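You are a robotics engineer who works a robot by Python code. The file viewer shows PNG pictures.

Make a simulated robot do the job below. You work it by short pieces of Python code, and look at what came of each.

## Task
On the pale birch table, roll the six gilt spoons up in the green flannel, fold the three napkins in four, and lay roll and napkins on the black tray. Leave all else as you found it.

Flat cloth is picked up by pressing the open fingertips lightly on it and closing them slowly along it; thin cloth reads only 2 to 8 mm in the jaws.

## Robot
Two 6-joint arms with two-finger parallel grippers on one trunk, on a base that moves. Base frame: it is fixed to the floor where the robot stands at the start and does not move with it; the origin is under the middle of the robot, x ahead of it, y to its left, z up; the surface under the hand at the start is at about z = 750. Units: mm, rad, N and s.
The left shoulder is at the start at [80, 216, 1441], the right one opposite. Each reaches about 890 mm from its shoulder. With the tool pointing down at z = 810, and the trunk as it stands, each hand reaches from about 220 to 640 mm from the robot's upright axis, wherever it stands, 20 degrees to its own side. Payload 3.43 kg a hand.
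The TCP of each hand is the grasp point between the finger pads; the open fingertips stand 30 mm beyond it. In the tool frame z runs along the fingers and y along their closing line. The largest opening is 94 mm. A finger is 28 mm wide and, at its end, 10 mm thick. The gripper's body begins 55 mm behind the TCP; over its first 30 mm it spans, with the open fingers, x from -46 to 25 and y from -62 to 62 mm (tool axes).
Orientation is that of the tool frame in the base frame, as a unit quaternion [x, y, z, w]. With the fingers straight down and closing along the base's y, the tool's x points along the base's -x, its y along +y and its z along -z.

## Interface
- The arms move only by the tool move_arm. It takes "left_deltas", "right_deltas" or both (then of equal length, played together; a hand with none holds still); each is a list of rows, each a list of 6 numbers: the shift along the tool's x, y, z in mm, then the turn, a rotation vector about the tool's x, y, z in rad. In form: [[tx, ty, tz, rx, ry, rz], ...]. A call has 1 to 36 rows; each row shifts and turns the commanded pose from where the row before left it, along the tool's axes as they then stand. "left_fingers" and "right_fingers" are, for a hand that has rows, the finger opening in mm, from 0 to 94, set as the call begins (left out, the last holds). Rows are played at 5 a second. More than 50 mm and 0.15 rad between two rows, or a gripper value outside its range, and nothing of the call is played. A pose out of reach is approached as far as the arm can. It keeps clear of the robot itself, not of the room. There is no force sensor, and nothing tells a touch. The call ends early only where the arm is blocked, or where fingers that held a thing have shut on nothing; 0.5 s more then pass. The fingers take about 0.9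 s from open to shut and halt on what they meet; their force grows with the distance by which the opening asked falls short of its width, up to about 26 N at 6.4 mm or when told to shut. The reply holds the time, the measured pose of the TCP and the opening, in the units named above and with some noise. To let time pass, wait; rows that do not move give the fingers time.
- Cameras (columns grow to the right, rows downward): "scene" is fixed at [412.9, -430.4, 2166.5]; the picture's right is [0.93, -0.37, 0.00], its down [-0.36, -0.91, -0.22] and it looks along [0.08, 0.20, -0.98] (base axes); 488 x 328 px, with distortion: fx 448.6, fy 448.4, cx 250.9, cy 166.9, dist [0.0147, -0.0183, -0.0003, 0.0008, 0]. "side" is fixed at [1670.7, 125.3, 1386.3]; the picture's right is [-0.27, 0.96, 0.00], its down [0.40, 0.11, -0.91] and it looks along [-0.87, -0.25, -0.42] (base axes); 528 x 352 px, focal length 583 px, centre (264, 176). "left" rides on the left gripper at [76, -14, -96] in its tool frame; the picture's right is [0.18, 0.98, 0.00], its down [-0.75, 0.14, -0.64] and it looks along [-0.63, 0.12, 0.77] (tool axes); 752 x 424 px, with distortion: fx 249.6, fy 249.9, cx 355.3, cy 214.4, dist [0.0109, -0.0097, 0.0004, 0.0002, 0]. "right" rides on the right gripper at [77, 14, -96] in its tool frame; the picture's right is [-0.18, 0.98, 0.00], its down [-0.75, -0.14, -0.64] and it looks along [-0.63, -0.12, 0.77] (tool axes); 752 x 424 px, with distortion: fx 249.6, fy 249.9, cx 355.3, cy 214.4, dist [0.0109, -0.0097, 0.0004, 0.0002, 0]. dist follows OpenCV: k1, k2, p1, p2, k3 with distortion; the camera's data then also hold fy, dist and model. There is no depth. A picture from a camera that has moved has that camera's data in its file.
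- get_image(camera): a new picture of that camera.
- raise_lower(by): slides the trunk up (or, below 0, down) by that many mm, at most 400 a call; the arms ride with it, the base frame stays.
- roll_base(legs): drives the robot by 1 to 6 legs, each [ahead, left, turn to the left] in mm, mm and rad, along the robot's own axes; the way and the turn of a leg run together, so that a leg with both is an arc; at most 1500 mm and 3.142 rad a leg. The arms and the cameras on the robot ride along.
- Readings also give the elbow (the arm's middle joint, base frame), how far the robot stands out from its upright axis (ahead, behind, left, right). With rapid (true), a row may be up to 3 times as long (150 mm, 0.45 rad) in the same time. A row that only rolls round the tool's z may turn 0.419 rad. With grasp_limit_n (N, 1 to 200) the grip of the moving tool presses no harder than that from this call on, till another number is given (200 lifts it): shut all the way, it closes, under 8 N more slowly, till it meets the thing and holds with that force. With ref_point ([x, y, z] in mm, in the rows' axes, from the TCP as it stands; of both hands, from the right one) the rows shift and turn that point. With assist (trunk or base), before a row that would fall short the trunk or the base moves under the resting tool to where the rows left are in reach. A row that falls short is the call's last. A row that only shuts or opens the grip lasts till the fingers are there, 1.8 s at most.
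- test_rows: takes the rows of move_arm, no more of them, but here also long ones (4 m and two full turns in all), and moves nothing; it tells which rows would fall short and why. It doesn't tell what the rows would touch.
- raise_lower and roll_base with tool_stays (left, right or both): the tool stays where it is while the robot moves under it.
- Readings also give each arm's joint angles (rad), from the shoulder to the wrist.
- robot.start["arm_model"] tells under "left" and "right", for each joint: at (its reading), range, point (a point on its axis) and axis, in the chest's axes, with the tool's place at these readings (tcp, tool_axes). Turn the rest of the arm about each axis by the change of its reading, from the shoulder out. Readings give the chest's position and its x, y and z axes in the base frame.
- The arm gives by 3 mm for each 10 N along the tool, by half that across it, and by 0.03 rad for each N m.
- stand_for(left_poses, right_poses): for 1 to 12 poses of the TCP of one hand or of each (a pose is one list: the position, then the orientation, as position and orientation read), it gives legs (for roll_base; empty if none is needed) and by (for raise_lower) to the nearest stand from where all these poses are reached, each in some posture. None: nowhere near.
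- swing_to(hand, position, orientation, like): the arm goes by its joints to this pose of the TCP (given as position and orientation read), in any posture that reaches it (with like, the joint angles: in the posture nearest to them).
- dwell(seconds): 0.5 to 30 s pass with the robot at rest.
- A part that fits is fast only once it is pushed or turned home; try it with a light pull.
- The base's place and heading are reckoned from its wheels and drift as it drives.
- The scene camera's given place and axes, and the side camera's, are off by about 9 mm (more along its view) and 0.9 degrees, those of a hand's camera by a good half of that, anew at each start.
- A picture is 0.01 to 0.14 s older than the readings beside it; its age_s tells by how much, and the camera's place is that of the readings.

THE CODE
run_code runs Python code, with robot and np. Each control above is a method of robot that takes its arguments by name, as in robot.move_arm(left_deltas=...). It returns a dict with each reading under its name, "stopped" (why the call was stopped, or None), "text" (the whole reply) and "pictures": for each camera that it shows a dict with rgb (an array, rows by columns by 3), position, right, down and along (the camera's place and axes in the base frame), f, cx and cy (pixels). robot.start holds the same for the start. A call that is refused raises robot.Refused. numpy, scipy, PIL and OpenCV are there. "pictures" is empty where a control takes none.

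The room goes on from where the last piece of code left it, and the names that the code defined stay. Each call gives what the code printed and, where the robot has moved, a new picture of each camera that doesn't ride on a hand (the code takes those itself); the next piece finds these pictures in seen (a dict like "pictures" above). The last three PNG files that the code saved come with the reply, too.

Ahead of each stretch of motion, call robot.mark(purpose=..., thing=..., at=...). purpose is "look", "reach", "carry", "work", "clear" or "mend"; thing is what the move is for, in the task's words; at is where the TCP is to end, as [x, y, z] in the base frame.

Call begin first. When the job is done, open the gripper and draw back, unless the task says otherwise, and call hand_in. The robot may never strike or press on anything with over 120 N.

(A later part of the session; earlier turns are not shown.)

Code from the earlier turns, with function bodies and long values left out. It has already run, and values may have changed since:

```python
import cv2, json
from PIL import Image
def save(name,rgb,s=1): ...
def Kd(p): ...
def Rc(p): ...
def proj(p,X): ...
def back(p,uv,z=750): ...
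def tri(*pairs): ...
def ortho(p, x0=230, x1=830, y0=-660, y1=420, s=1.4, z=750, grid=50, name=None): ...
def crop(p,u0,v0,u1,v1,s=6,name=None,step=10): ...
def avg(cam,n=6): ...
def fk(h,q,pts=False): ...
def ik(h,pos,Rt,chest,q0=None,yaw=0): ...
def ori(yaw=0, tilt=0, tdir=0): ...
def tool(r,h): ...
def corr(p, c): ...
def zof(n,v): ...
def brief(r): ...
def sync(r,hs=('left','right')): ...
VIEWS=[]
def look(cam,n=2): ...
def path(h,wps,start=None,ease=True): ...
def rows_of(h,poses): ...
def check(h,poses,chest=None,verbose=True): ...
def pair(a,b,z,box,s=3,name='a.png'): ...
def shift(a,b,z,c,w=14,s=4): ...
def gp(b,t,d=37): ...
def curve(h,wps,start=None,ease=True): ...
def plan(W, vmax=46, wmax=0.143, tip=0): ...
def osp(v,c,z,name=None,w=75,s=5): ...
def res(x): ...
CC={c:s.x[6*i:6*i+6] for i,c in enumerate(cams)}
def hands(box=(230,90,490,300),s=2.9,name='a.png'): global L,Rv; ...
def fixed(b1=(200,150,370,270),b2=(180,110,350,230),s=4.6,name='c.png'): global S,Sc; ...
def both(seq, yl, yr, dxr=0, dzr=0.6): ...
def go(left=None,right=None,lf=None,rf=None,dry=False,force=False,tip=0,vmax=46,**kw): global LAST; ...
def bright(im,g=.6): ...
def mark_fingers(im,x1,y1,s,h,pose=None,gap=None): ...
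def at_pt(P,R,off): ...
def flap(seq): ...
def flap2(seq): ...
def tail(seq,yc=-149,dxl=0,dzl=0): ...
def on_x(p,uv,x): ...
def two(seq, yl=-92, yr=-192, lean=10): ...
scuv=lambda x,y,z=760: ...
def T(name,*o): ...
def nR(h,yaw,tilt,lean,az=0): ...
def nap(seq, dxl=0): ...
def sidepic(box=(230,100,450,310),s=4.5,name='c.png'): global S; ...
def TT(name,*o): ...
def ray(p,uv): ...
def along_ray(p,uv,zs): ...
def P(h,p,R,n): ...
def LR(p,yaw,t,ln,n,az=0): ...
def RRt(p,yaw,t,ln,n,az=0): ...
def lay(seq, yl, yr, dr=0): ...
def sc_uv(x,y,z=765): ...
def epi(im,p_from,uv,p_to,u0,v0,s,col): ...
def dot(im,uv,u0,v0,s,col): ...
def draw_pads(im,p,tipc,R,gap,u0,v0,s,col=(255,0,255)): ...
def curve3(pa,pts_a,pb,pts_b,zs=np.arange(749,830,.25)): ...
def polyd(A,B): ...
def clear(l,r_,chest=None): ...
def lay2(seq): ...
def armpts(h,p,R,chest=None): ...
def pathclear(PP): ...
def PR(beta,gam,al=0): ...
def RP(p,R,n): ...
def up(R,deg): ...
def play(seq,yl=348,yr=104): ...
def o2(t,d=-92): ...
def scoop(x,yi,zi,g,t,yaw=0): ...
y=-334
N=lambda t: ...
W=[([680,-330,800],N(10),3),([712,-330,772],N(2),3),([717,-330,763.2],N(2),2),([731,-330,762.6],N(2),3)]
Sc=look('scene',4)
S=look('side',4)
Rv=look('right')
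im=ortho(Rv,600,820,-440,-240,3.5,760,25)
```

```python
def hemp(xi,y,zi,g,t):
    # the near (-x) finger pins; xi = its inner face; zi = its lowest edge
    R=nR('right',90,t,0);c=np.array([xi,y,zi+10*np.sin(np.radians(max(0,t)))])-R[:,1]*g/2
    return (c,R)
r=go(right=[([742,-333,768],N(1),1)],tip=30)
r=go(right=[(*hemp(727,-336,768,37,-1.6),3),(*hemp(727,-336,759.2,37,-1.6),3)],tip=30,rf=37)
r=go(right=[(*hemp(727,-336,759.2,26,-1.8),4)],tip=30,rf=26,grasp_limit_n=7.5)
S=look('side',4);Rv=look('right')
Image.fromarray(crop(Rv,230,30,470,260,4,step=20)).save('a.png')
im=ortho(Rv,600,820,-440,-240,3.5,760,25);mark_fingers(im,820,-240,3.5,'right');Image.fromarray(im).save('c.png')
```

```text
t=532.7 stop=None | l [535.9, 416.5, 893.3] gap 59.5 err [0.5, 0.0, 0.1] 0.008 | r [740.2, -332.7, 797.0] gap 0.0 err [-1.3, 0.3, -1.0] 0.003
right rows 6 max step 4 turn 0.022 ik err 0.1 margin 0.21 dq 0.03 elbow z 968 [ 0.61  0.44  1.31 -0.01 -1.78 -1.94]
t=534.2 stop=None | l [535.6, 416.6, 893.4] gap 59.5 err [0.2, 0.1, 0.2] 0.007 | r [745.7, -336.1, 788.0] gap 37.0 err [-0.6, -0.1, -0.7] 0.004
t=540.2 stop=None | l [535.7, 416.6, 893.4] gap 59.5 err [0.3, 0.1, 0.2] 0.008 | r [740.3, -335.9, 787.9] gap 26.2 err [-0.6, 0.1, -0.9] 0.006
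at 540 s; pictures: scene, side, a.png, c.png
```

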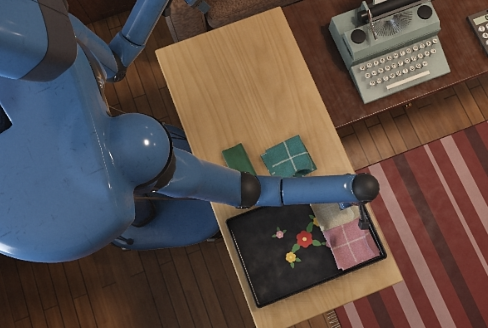

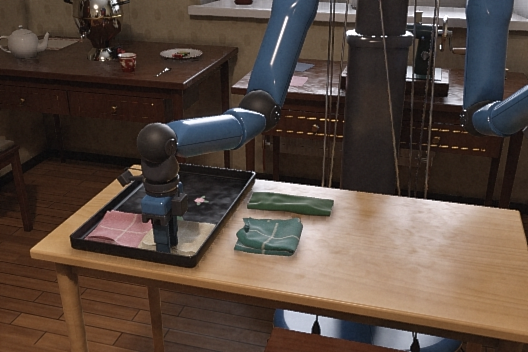

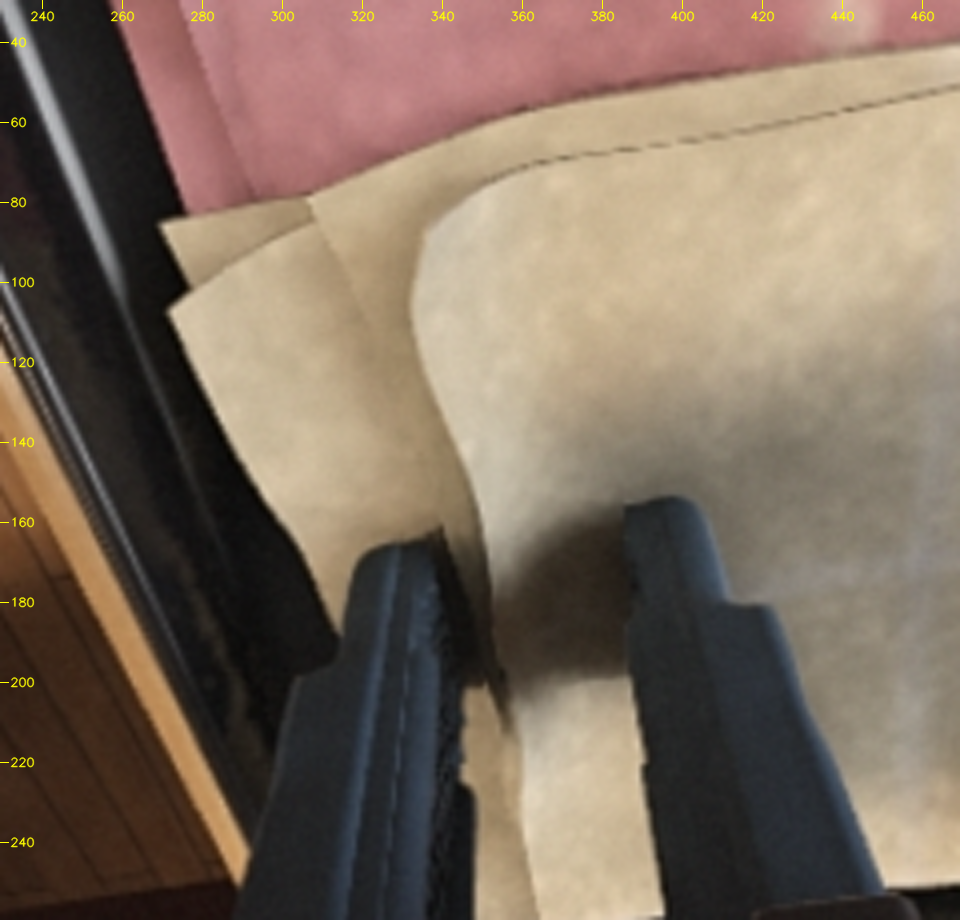

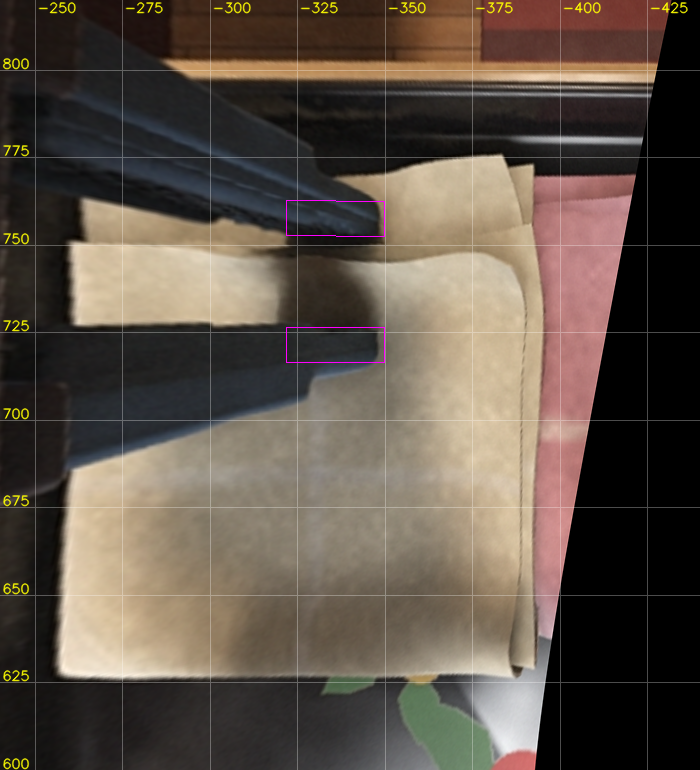

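```python
r=go(right=[(*hemp(727,-336,758.7,19,3),4)],tip=30,rf=19,grasp_limit_n=7.5)
S=look('side',4);Rv=look('right')
Image.fromarray(crop(Rv,230,30,470,260,4,step=20)).save('a.png')
im=ortho(Rv,600,820,-440,-240,3.5,760,25);mark_fingers(im,820,-240,3.5,'right');Image.fromarray(im).save('c.png')
Image.fromarray(crop(S,120,200,220,275,9,step=20)).save('b.png')
```

```text
t=541.4 stop=None | l [535.8, 416.6, 893.4] gap 59.5 err [0.4, 0.1, 0.2] 0.008 | r [733.8, -335.6, 789.3] gap 17.5 err [-1.1, 0.4, -0.4] 0.003
at 541 s; pictures: scene, side, a.png, c.png, b.png
```

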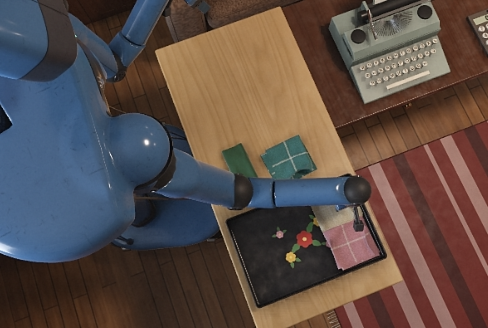

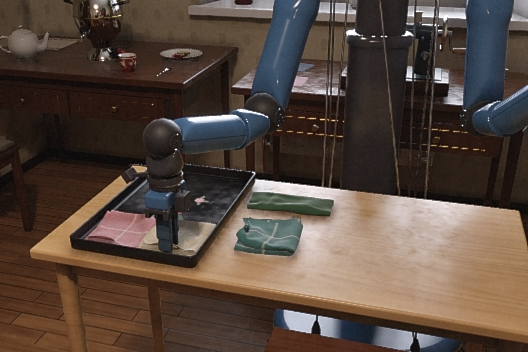

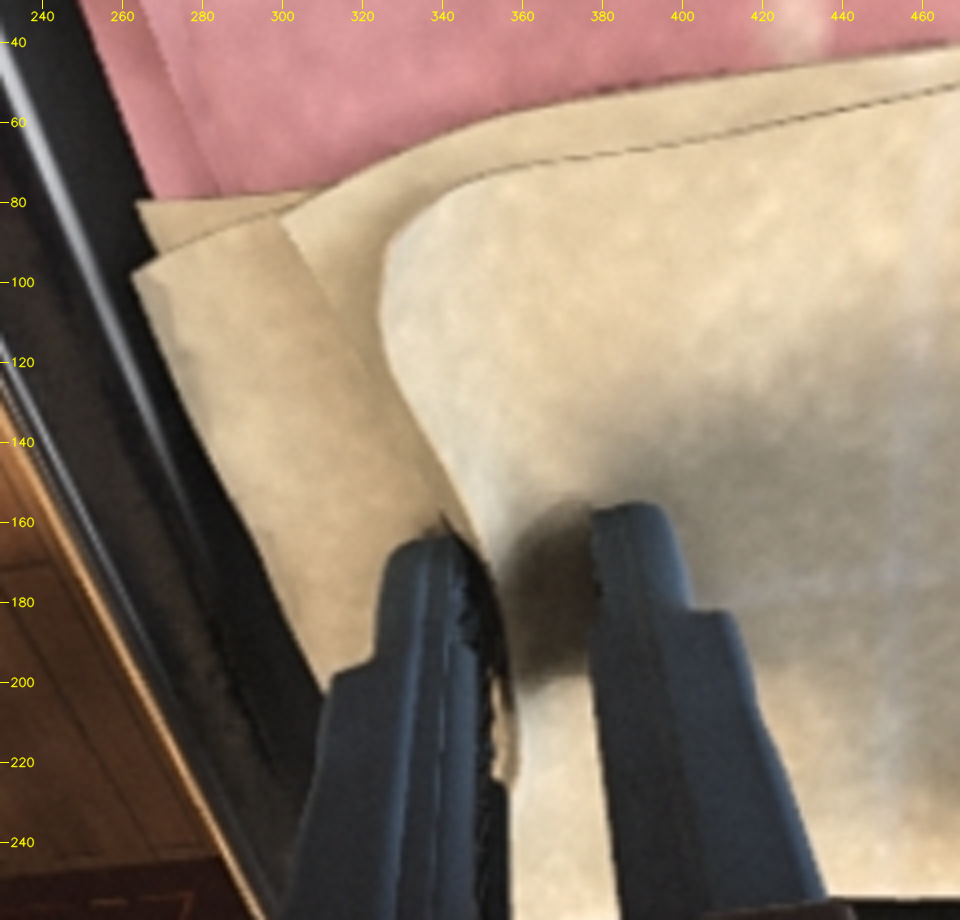

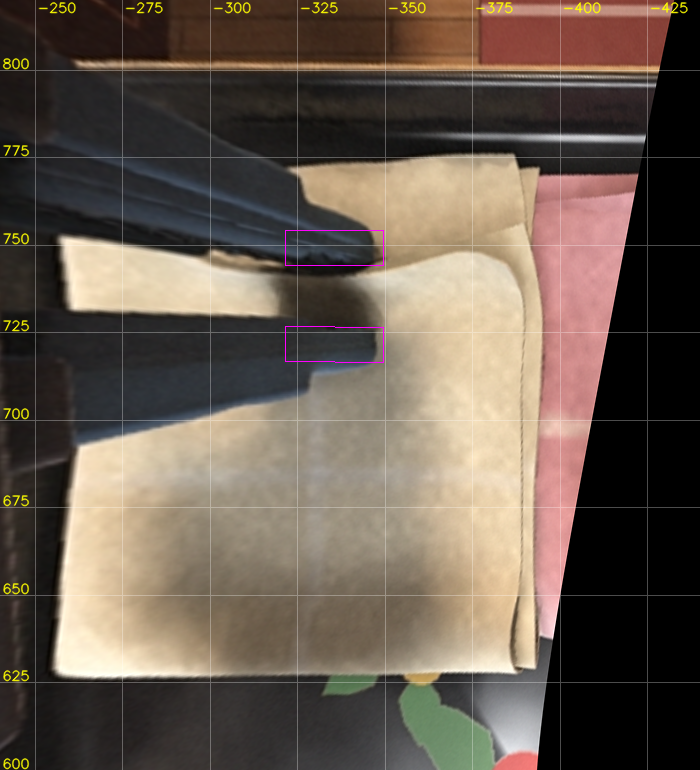

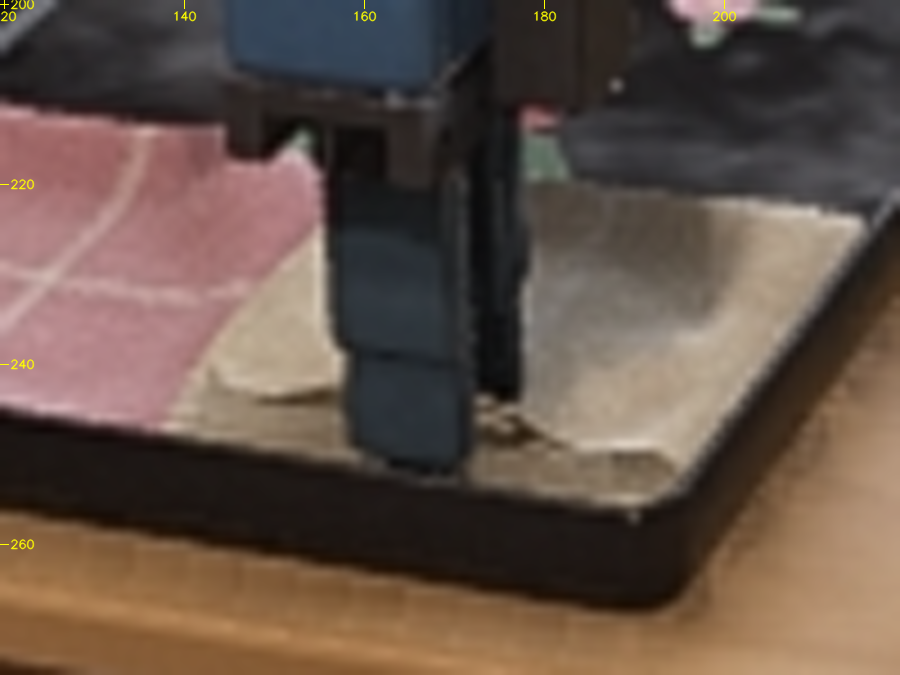

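```python
r=go(right=[(*hemp(727,-336,758.8,2,8),5)],tip=30,rf=0,grasp_limit_n=8)
Rv=look('right');a=crop(Rv,230,30,470,260,3,step=20)
r=go(right=[([731,-336,765],N(4),2),([743,-336,765],N(0),3)],tip=30)
S=look('side',4);Rv=look('right')
Image.fromarray(np.hstack([a,crop(Rv,230,30,470,260,3,step=20)])).save('a.png')
im=ortho(Rv,600,820,-440,-240,3.5,760,25);mark_fingers(im,820,-240,3.5,'right');Image.fromarray(im).save('c.png')
Image.fromarray(crop(S,120,200,220,275,9,step=20)).save('b.png')
```

```text
t=542.6 stop=None | l [535.6, 416.6, 893.4] gap 59.5 err [0.2, 0.1, 0.2] 0.008 | r [723.3, -336.2, 789.2] gap 2.2 err [-0.5, -0.2, -0.8] 0.005
t=544.1 stop=None | l [535.7, 416.5, 893.4] gap 59.5 err [0.3, 0.0, 0.2] 0.008 | r [742.0, -335.9, 794.6] gap 2.2 err [-1.0, 0.1, -0.4] 0.005
at 544 s; pictures: scene, side, a.png, c.png, b.png
```

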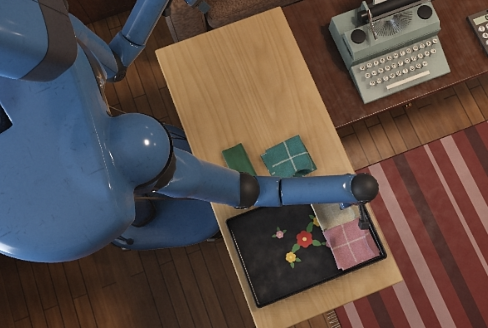

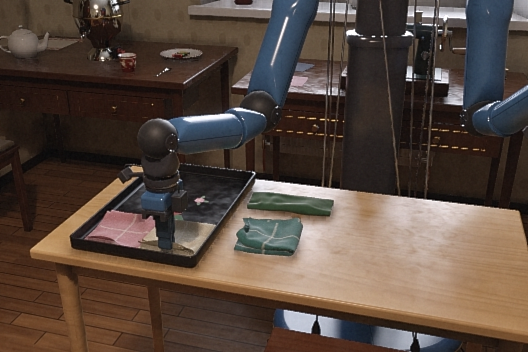

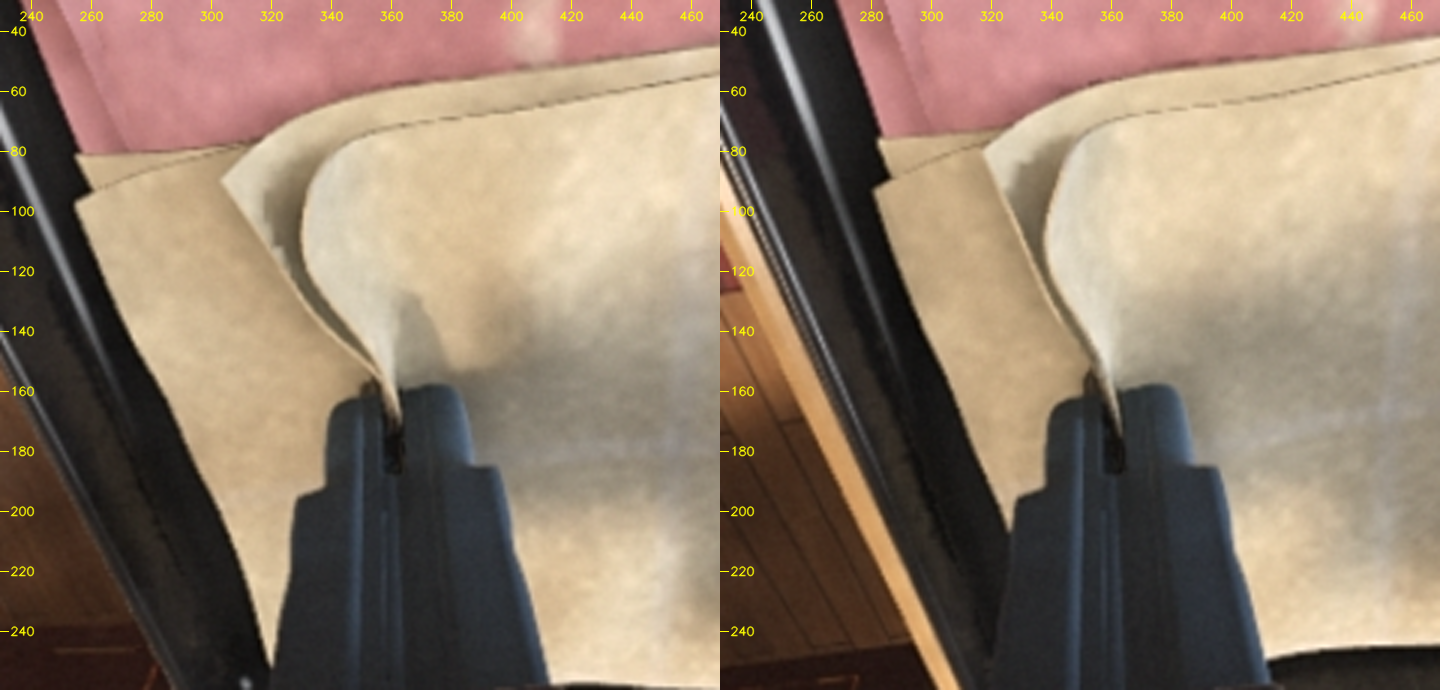

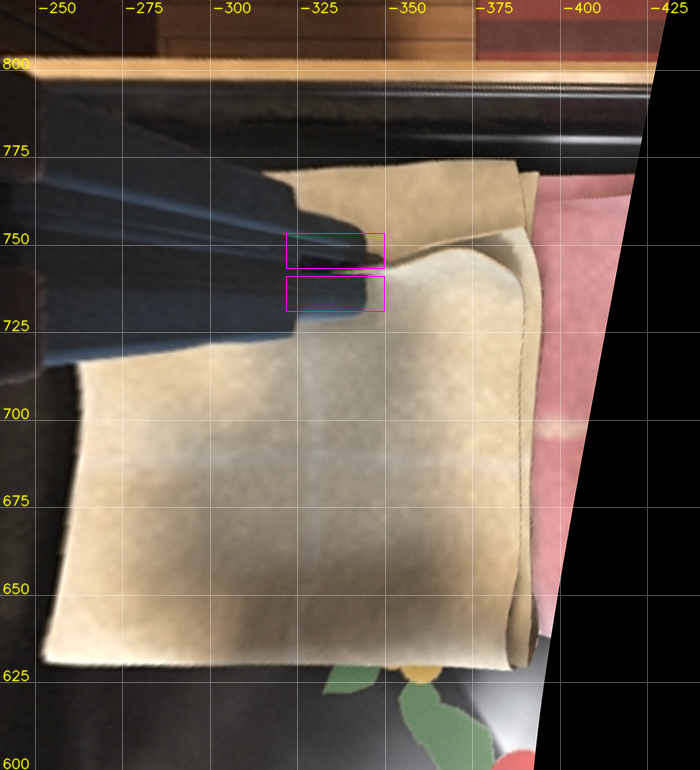

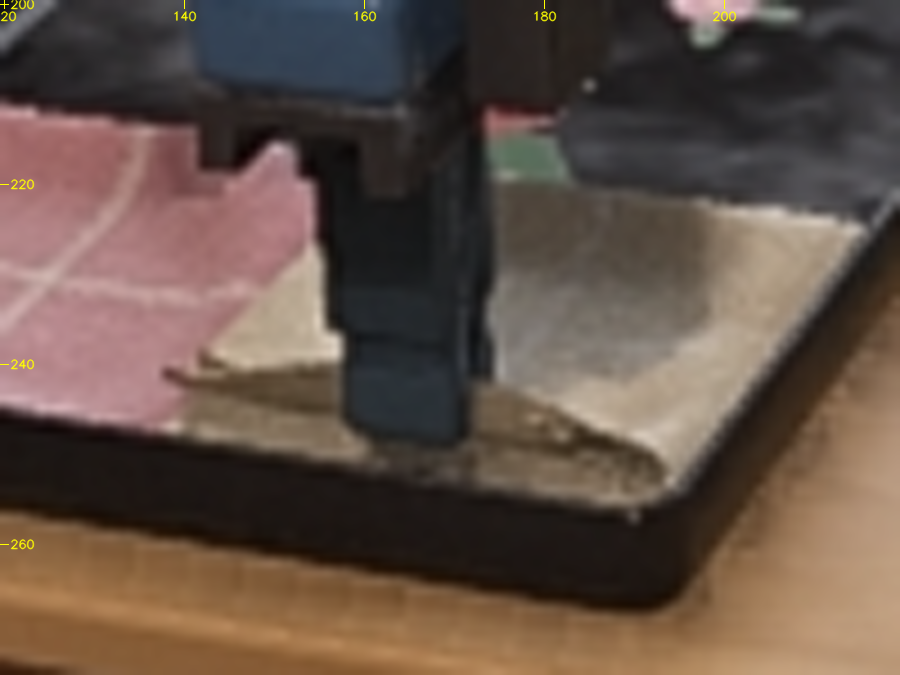

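```python
r=go(right=[([761,-337,764],N(-3),4)],tip=30)
S=look('side',4);Rv=look('right')
Image.fromarray(crop(Rv,230,30,470,260,4,step=20)).save('a.png')
im=ortho(Rv,600,820,-440,-240,3.5,760,25);mark_fingers(im,820,-240,3.5,'right');Image.fromarray(im).save('c.png')
Image.fromarray(crop(S,120,200,220,275,9,step=20)).save('b.png')
```

```text
t=545.4 stop=None | l [535.8, 416.5, 893.4] gap 59.5 err [0.4, 0.0, 0.2] 0.008 | r [762.0, -337.2, 793.2] gap 2.2 err [-0.6, -0.2, -0.8] 0.003
at 545 s; pictures: scene, side, a.png, c.png, b.png
```

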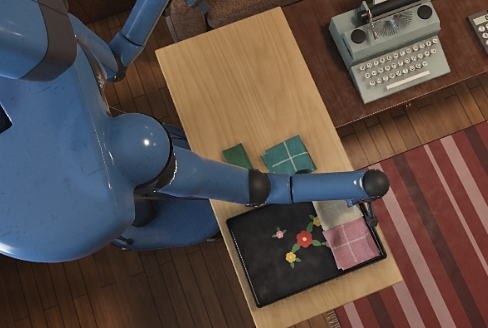

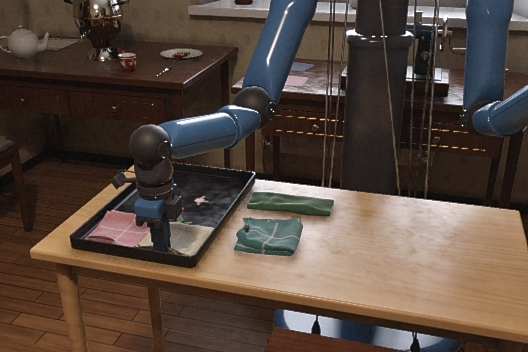

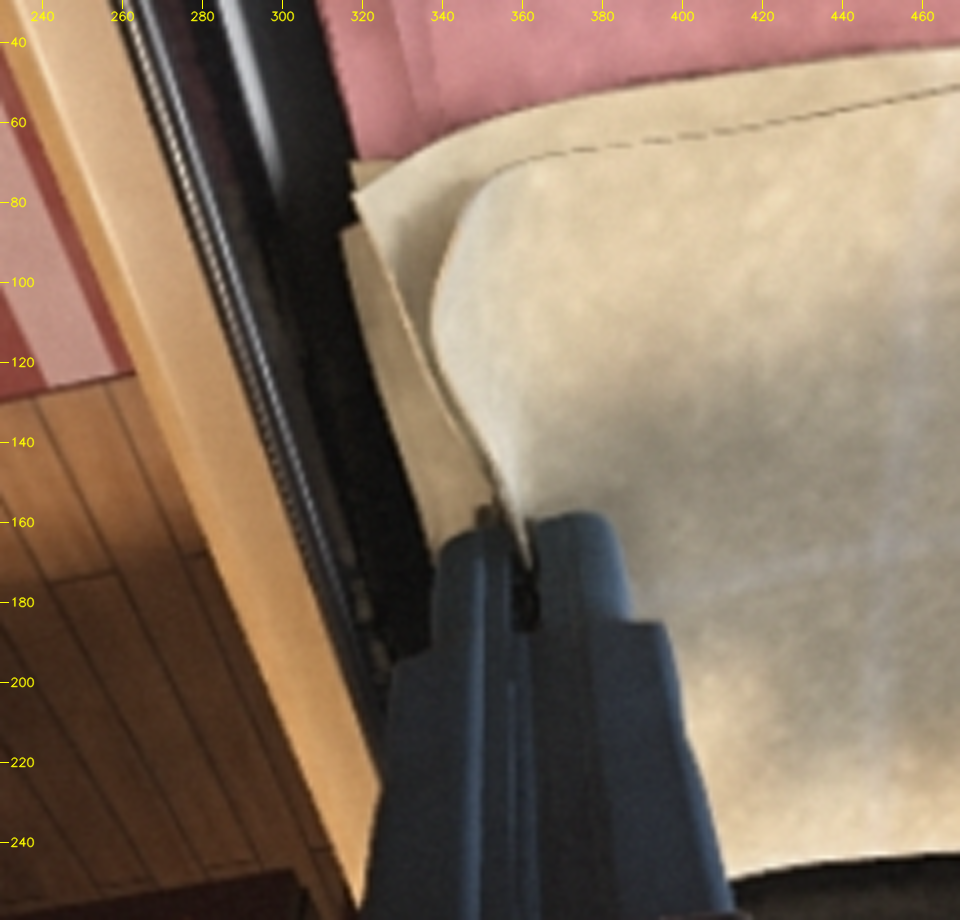

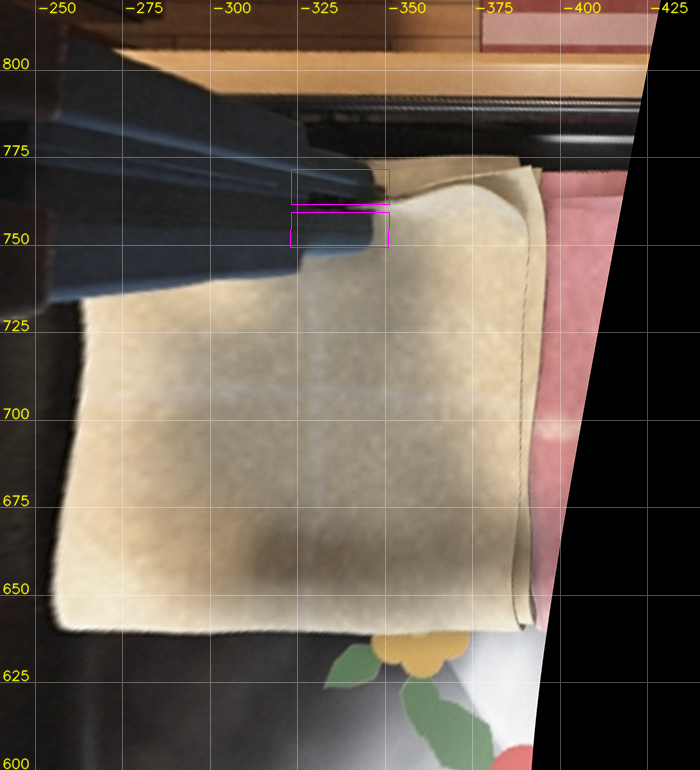

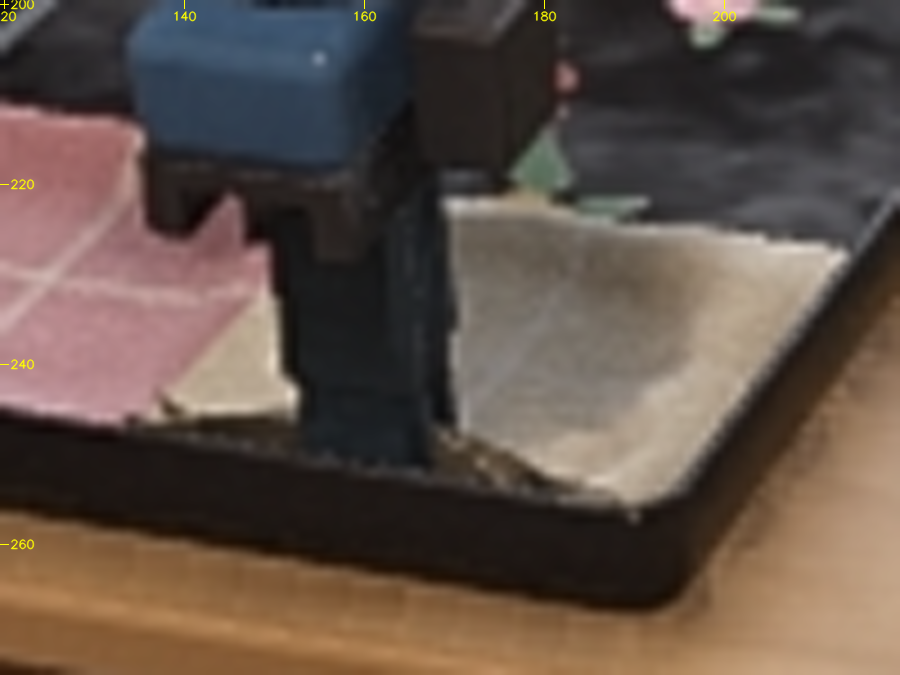

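```python
robot.mark(purpose='clear',thing='beige napkin',at=[745,-337,835])
r=go(right=[([760,-337,765],N(-3),3),([760,-337,788],N(0),3),([752,-337,804],N(4),2)],tip=30,rf=13,grasp_limit_n=200)
S=look('side',4);Rv=look('right')
Image.fromarray(cv2.resize(Rv['rgb'],None,fx=1.8,fy=1.8,interpolation=cv2.INTER_CUBIC)).save('a.png')
im=ortho(Rv,600,820,-480,-240,3.5,760,25);mark_fingers(im,820,-240,3.5,'right');Image.fromarray(im).save('c.png')
Image.fromarray(crop(S,70,190,220,275,8,step=20)).save('b.png')
```

```text
right rows 8 max step 11 turn 0.041 ik err 0.0 margin 0.17 dq 0.08 elbow z 969 [ 0.62  0.41  1.49  0.03 -1.84 -1.94]
t=547.9 stop=None | l [535.7, 416.6, 893.4] gap 59.5 err [0.3, 0.1, 0.2] 0.008 | r [748.7, -336.8, 833.3] gap 13.2 err [-1.2, 0.2, -0.6] 0.005
at 548 s; pictures: scene, side, a.png, c.png, b.png
```

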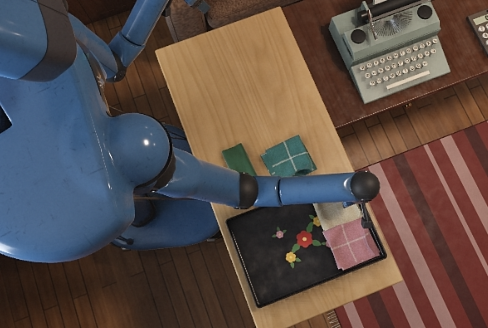

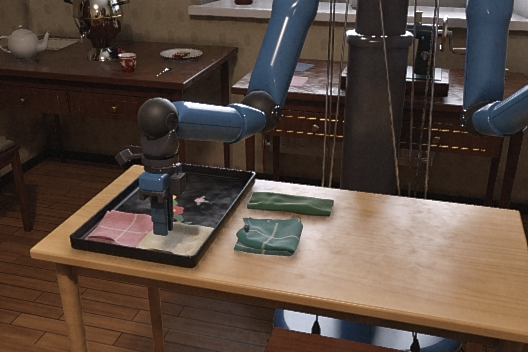

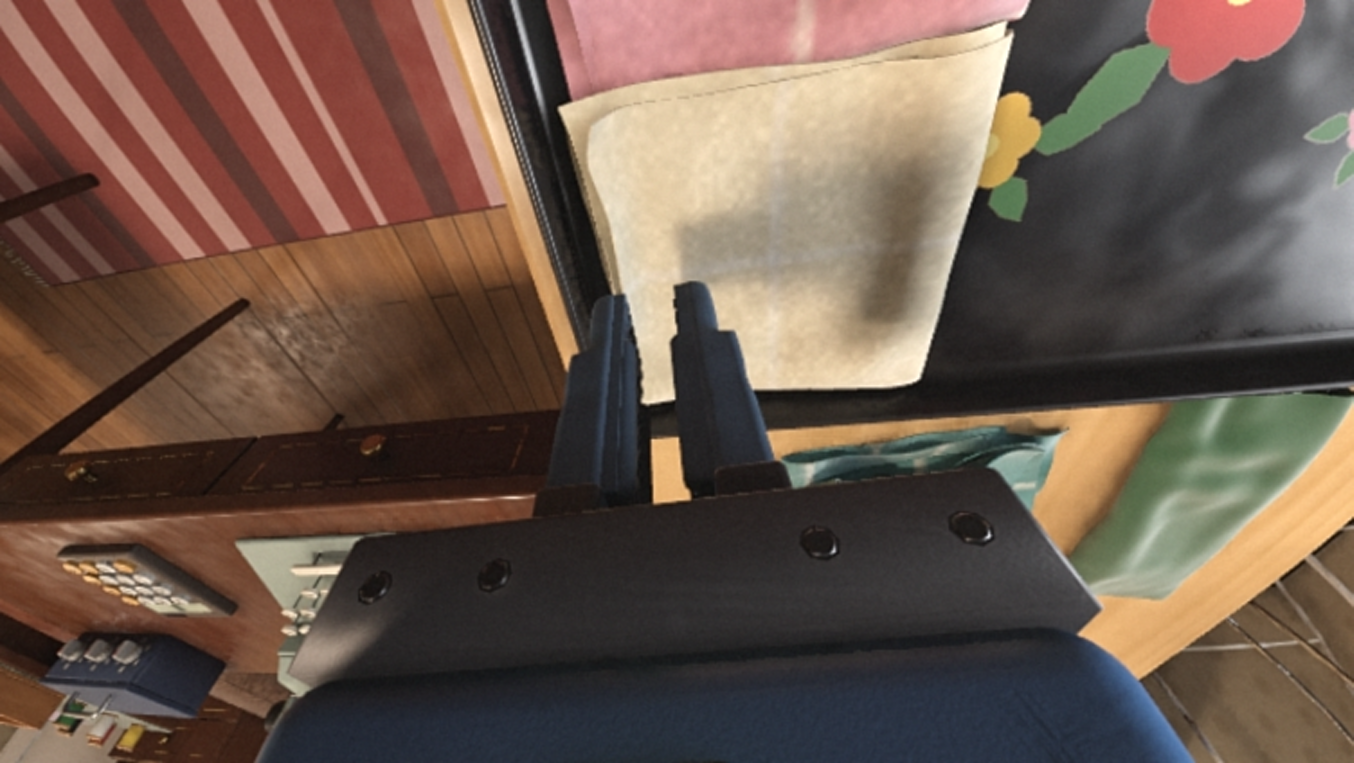

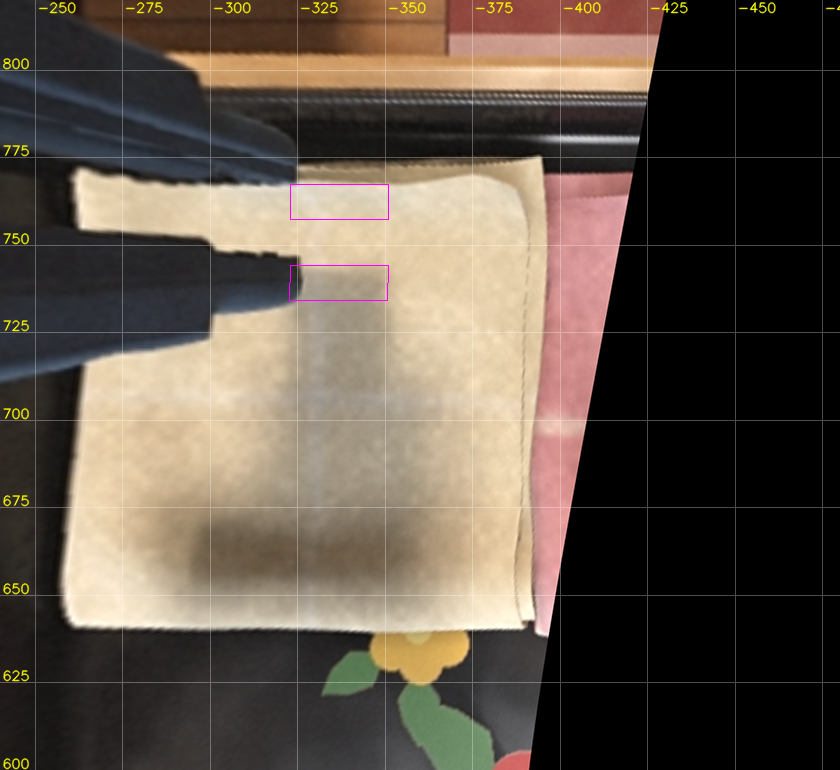

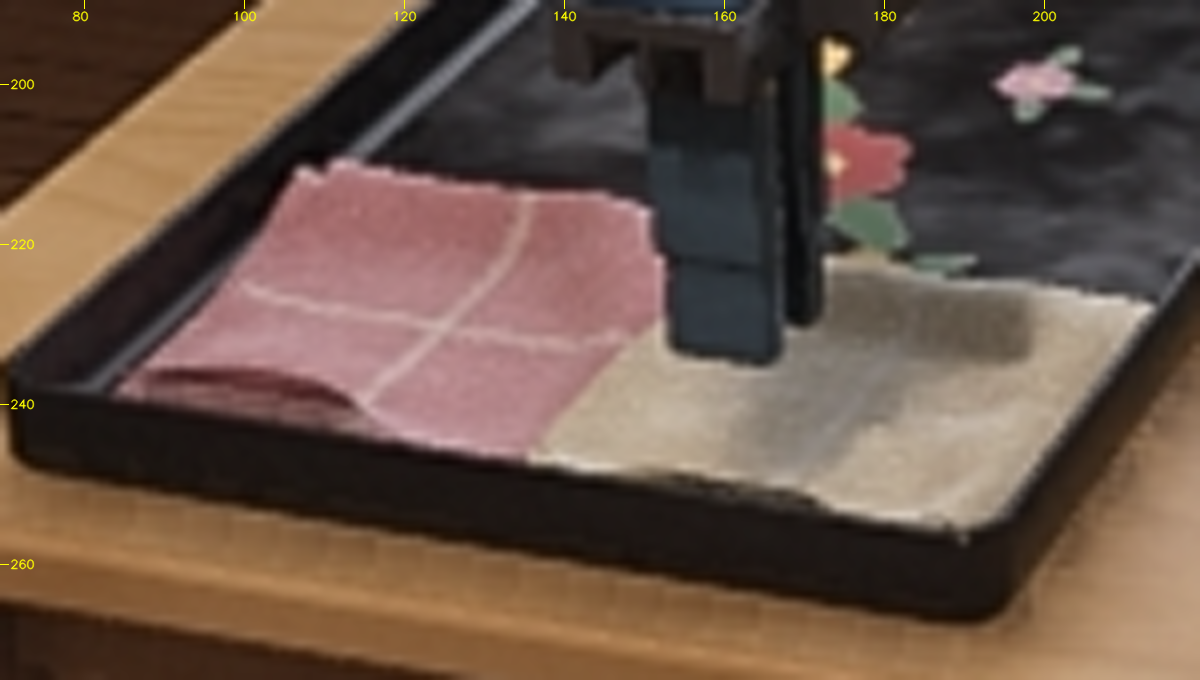

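```python
import linecache,re
ks=sorted([k for k in linecache.cache if re.fullmatch(r'code\d+',k)],key=lambda k:int(k[4:]))
print(len(ks),ks[:3],ks[-3:])
hit=[k for k in ks if 'two(' in ''.join(linecache.cache[k][2])]
print(hit)
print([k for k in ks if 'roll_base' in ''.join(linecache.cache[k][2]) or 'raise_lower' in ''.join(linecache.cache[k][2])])
```

```text
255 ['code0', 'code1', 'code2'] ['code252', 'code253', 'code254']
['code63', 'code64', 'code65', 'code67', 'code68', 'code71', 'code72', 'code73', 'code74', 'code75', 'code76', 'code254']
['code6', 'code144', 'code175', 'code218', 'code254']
at 548 s; pictures: none, as the robot has not moved
```

```python
def sheet(idx,box,s,name,ncol=3,g=None):
    ims=[]
    for i in idx:
        im=crop(VIEWS[i],*box,s,step=0)
        if g: im=(255*(im/255.)**g).astype(np.uint8)
        im=np.ascontiguousarray(im);cv2.putText(im,'%d %s'%(i,VIEWS[i]['cam']),(5,18),0,.6,(255,255,0),2);ims.append(im)
    while len(ims)%ncol: ims.append(np.zeros_like(ims[0]))
    Image.fromarray(np.vstack([np.hstack(ims[k:k+ncol]) for k in range(0,len(ims),ncol)])).save(name)
print([(i,VIEWS[i]['cam']) for i in range(136,212)])
sheet([151,159,171,189,193,197],(220,40,500,270),1.85,'a.png',g=.7)
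sheet([152,160,172,190,194,198],(220,40,500,270),1.85,'b.png',g=.7)
sheet([i for i in range(150,206) if VIEWS[i]['cam']=='side'][-12:],(230,160,350,240),3.2,'c.png',ncol=4,g=.8)
```

```text
[(136, 'right'), (137, 'side'), (138, 'scene'), (139, 'left'), (140, 'right'), (141, 'side'), (142, 'scene'), (143, 'left'), (144, 'right'), (145, 'side'), (146, 'scene'), (147, 'left'), (148, 'right'), (149, 'side'), (150, 'scene'), (151, 'left'), (152, 'right'), (153, 'side'), (154, 'scene'), (155, 'left'), (156, 'right'), (157, 'side'), (158, 'scene'), (159, 'left'), (160, 'right'), (161, 'side'), (162, 'scene'), (163, 'left'), (164, 'right'), (165, 'side'), (166, 'scene'), (167, 'left'), (168, 'right'), (169, 'side'), (170, 'scene'), (171, 'left'), (172, 'right'), (173, 'side'), (174, 'scene'), (175, 'left'), (176, 'right'), (177, 'side'), (178, 'scene'), (179, 'left'), (180, 'right'), (181, 'left'), (182, 'right'), (183, 'side'), (184, 'scene'), (185, 'left'), (186, 'right'), (187, 'side'), (188, 'scene'), (189, 'left'), (190, 'right'), (191, 'side'), (192, 'scene'), (193, 'left'), (194, 'right'), (195, 'side'), (196, 'scene'), (197, 'left'), (198, 'right'), (199, 'side'), (200, 'scene'), (201, 'left'), (202, 'right'), (203, 'side'), (204, 'scene'), (205, 'side'), (206, 'scene'), (207, 'left'), (208, 'right'), (209, 'left'), (210, 'right'), (211, 'left')]
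at 548 s; pictures: a.png, b.png, c.png
```

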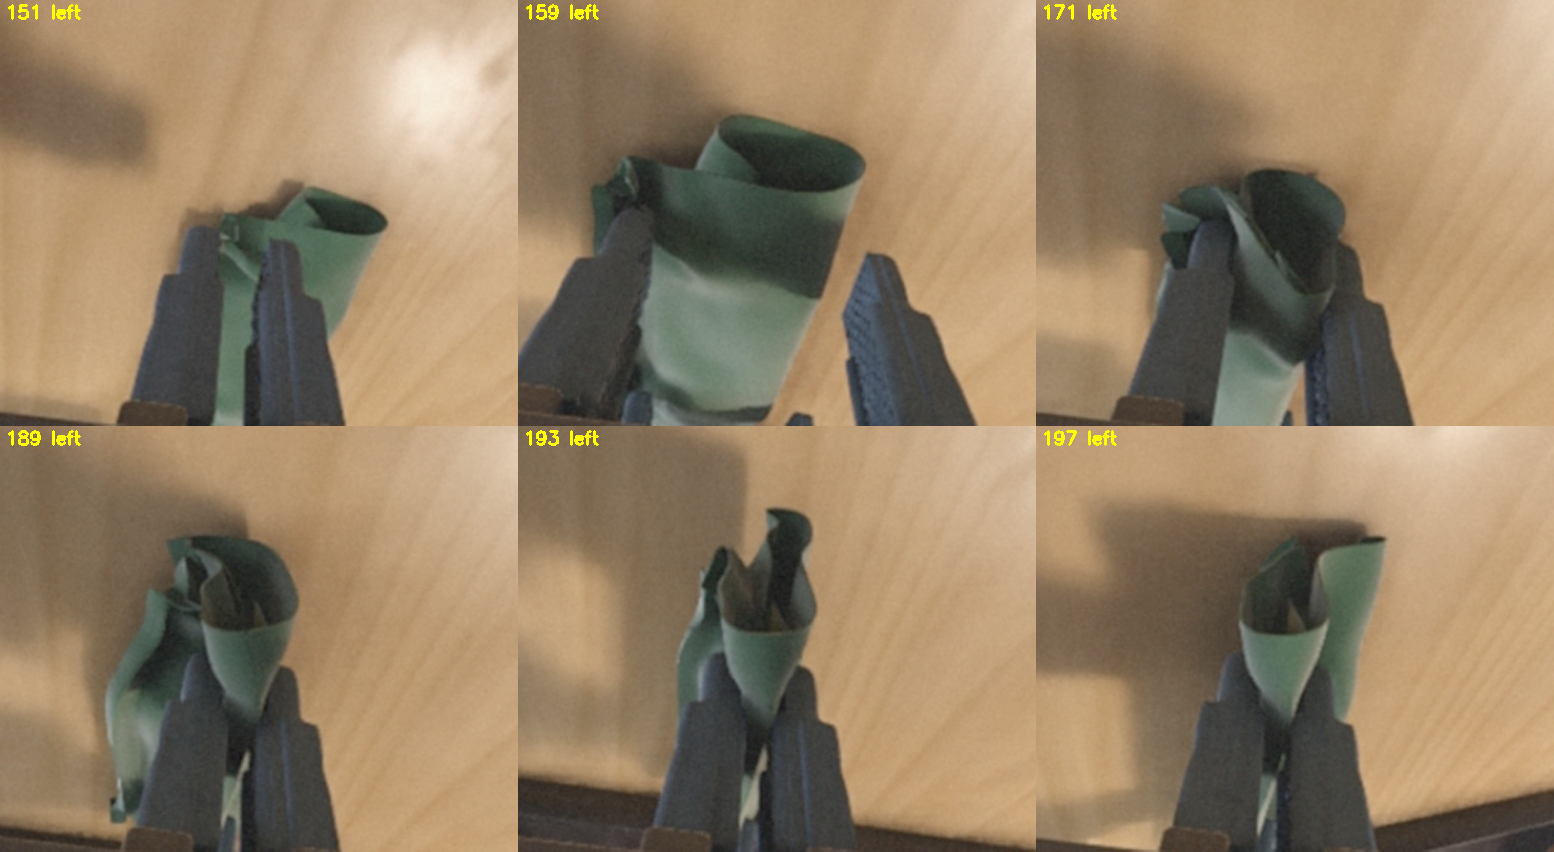

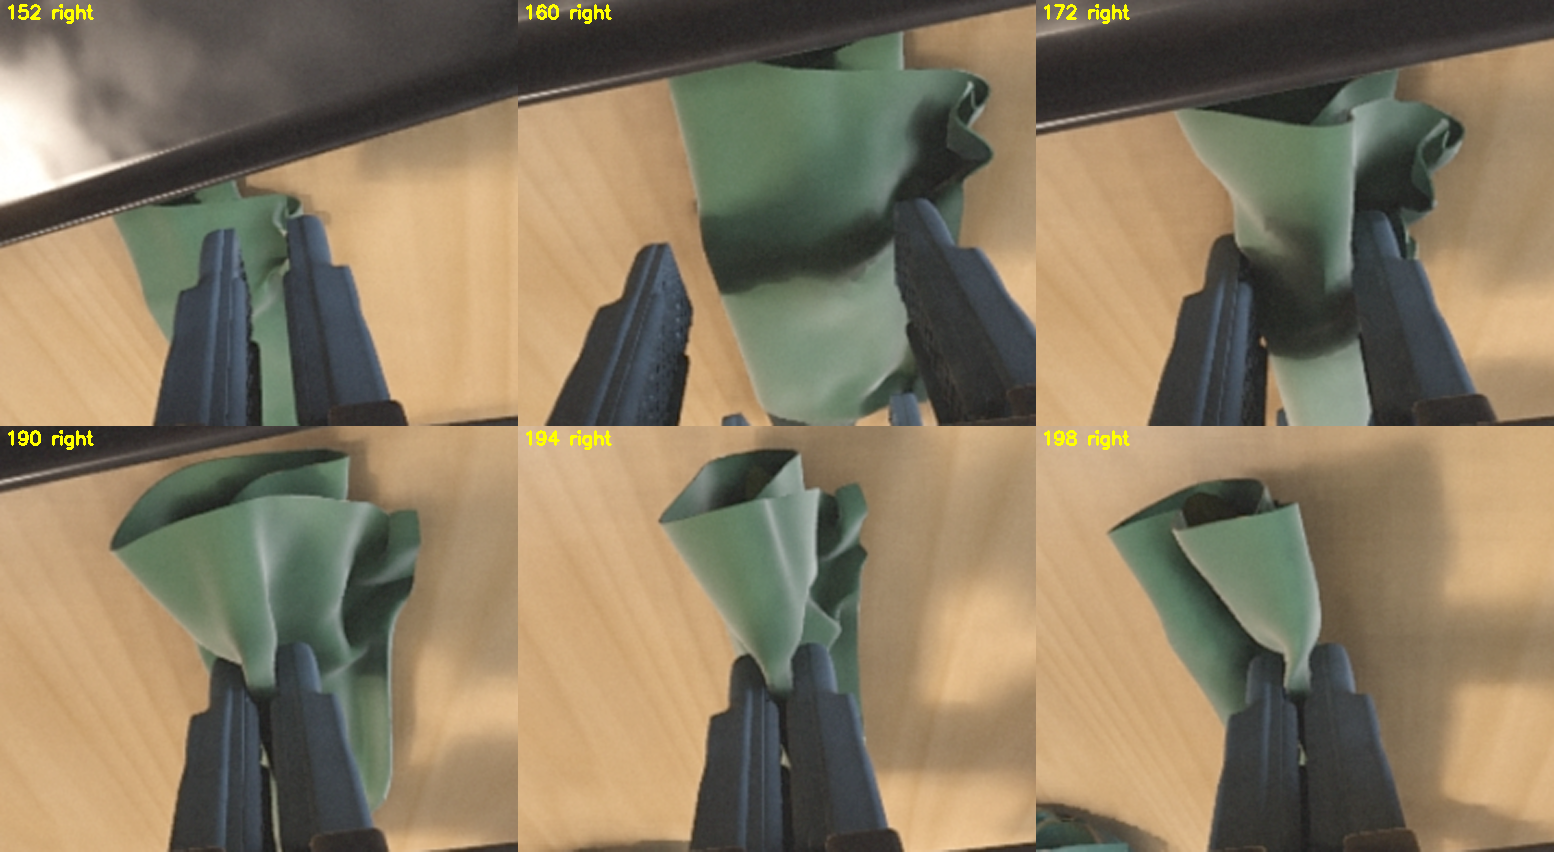

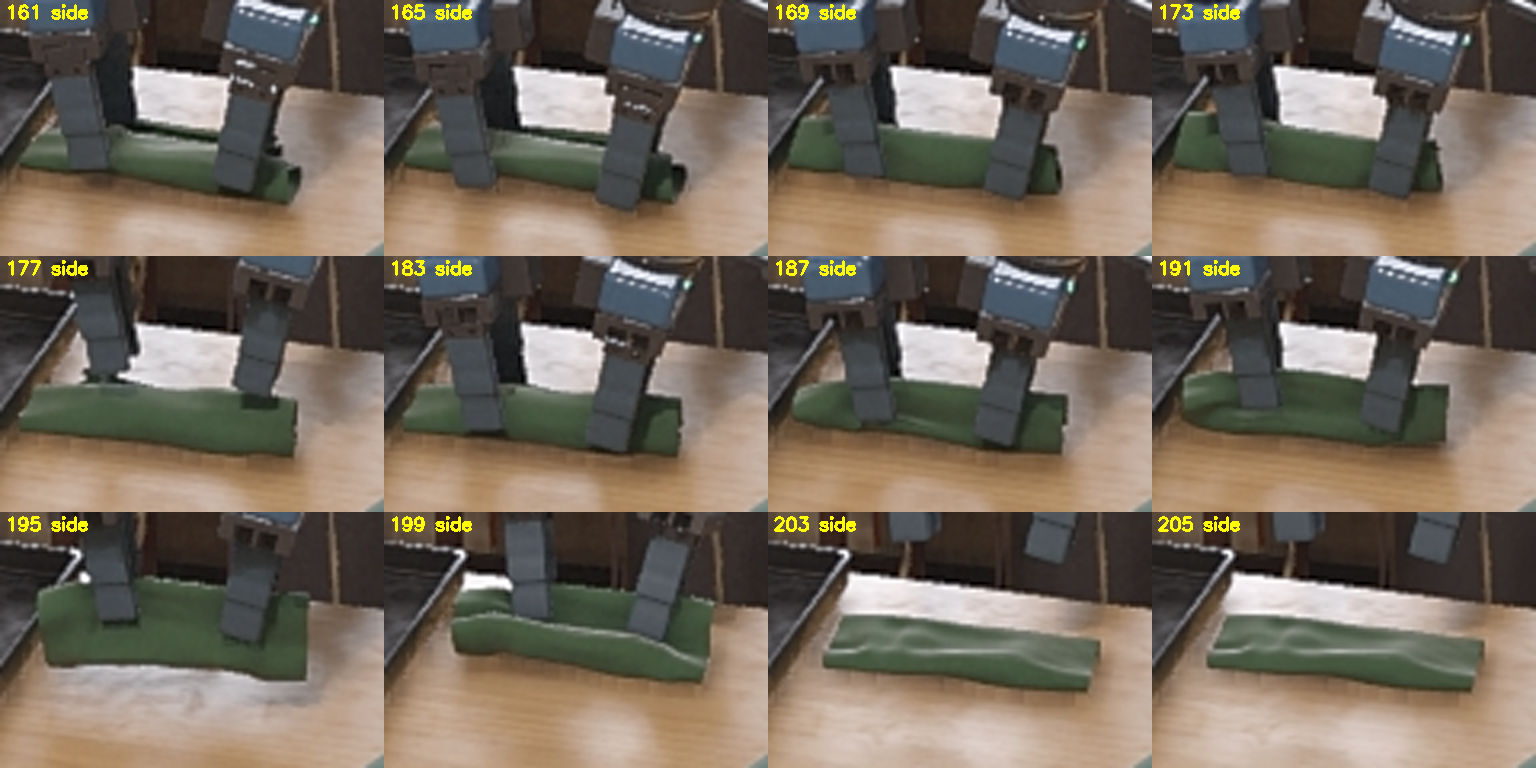

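```python
G0=np.array([478,-37,757.]);G1=np.array([482,-230,757.])
best=[]
for i,p in enumerate(VIEWS):
    if i<201 or p['cam'] not in('left','right'): continue
    q=corr(p,CC[p['cam']])
    for nm,g,sg in (('L',G0,1),('R',G1,-1)):
        d=q['position']-g;uv=proj(q,g)
        if sg*d[1]>20 and 20<uv[0]<730 and 10<uv[1]<280:
            best.append((round(float(np.linalg.norm(d))),round(float(np.degrees(np.arctan2(d[2],abs(d[1]))))),i,nm,uv.round().astype(int).tolist()))
best.sort();print(best[:40])
ims=[]
sel=[b for b in best if b[3]=='L'][:14]
seen_pos=[];out=[]
for b in best:
    P=VIEWS[b[2]]['position']
    if any(np.linalg.norm(P-s)<15 and nm==b[3] for s,nm in seen_pos): continue
    seen_pos.append((P,b[3]));out.append(b)
for b in out[:12]:
    u,v=b[4];h=int(55*250/b[0]);rgb=np.pad(VIEWS[b[2]]['rgb'],((200,200),(200,200),(0,0)))
    im=cv2.resize(rgb[v+200-h:v+200+h,u+200-h:u+200+h],(390,390),interpolation=cv2.INTER_CUBIC);im=np.ascontiguousarray((255*(im/255.)**.65).astype(np.uint8))
    cv2.putText(im,str(b[:4]),(5,18),0,.6,(255,255,0),2);ims.append(im)
while len(ims)%4: ims.append(np.zeros_like(ims[0]))
Image.fromarray(np.vstack([np.hstack(ims[k:k+4]) for k in range(0,len(ims),4)])).save('a.png')
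```

```text
[(184, 71, 293, 'R', [605, 103]), (202, 75, 202, 'R', [310, 47]), (202, 75, 208, 'R', [310, 47]), (206, 71, 201, 'L', [391, 64]), (206, 71, 207, 'L', [391, 64]), (251, 43, 292, 'L', [181, 260]), (256, 44, 548, 'R', [565, 252]), (272, 45, 413, 'L', [57, 223]), (321, 37, 551, 'R', [724, 243]), (336, 35, 555, 'R', [714, 236]), (338, 36, 560, 'R', [718, 236]), (355, 43, 564, 'R', [706, 218]), (357, 36, 562, 'R', [722, 222]), (377, 32, 214, 'L', [210, 247]), (377, 32, 216, 'L', [210, 247]), (384, 38, 313, 'L', [79, 162]), (384, 38, 317, 'L', [78, 162]), (384, 38, 325, 'L', [78, 162]), (384, 38, 334, 'L', [78, 162]), (384, 38, 337, 'L', [78, 162]), (385, 38, 300, 'L', [78, 162]), (385, 38, 306, 'L', [78, 162]), (385, 38, 310, 'L', [78, 162]), (385, 38, 321, 'L', [78, 162]), (385, 38, 331, 'L', [78, 162]), (394, 42, 209, 'L', [160, 247]), (394, 42, 211, 'L', [160, 247]), (428, 39, 234, 'L', [99, 175]), (428, 39, 239, 'L', [99, 175]), (488, 50, 370, 'L', [58, 256]), (502, 28, 341, 'L', [32, 219]), (502, 28, 344, 'L', [32, 219])]
at 548 s; pictures: a.png
```

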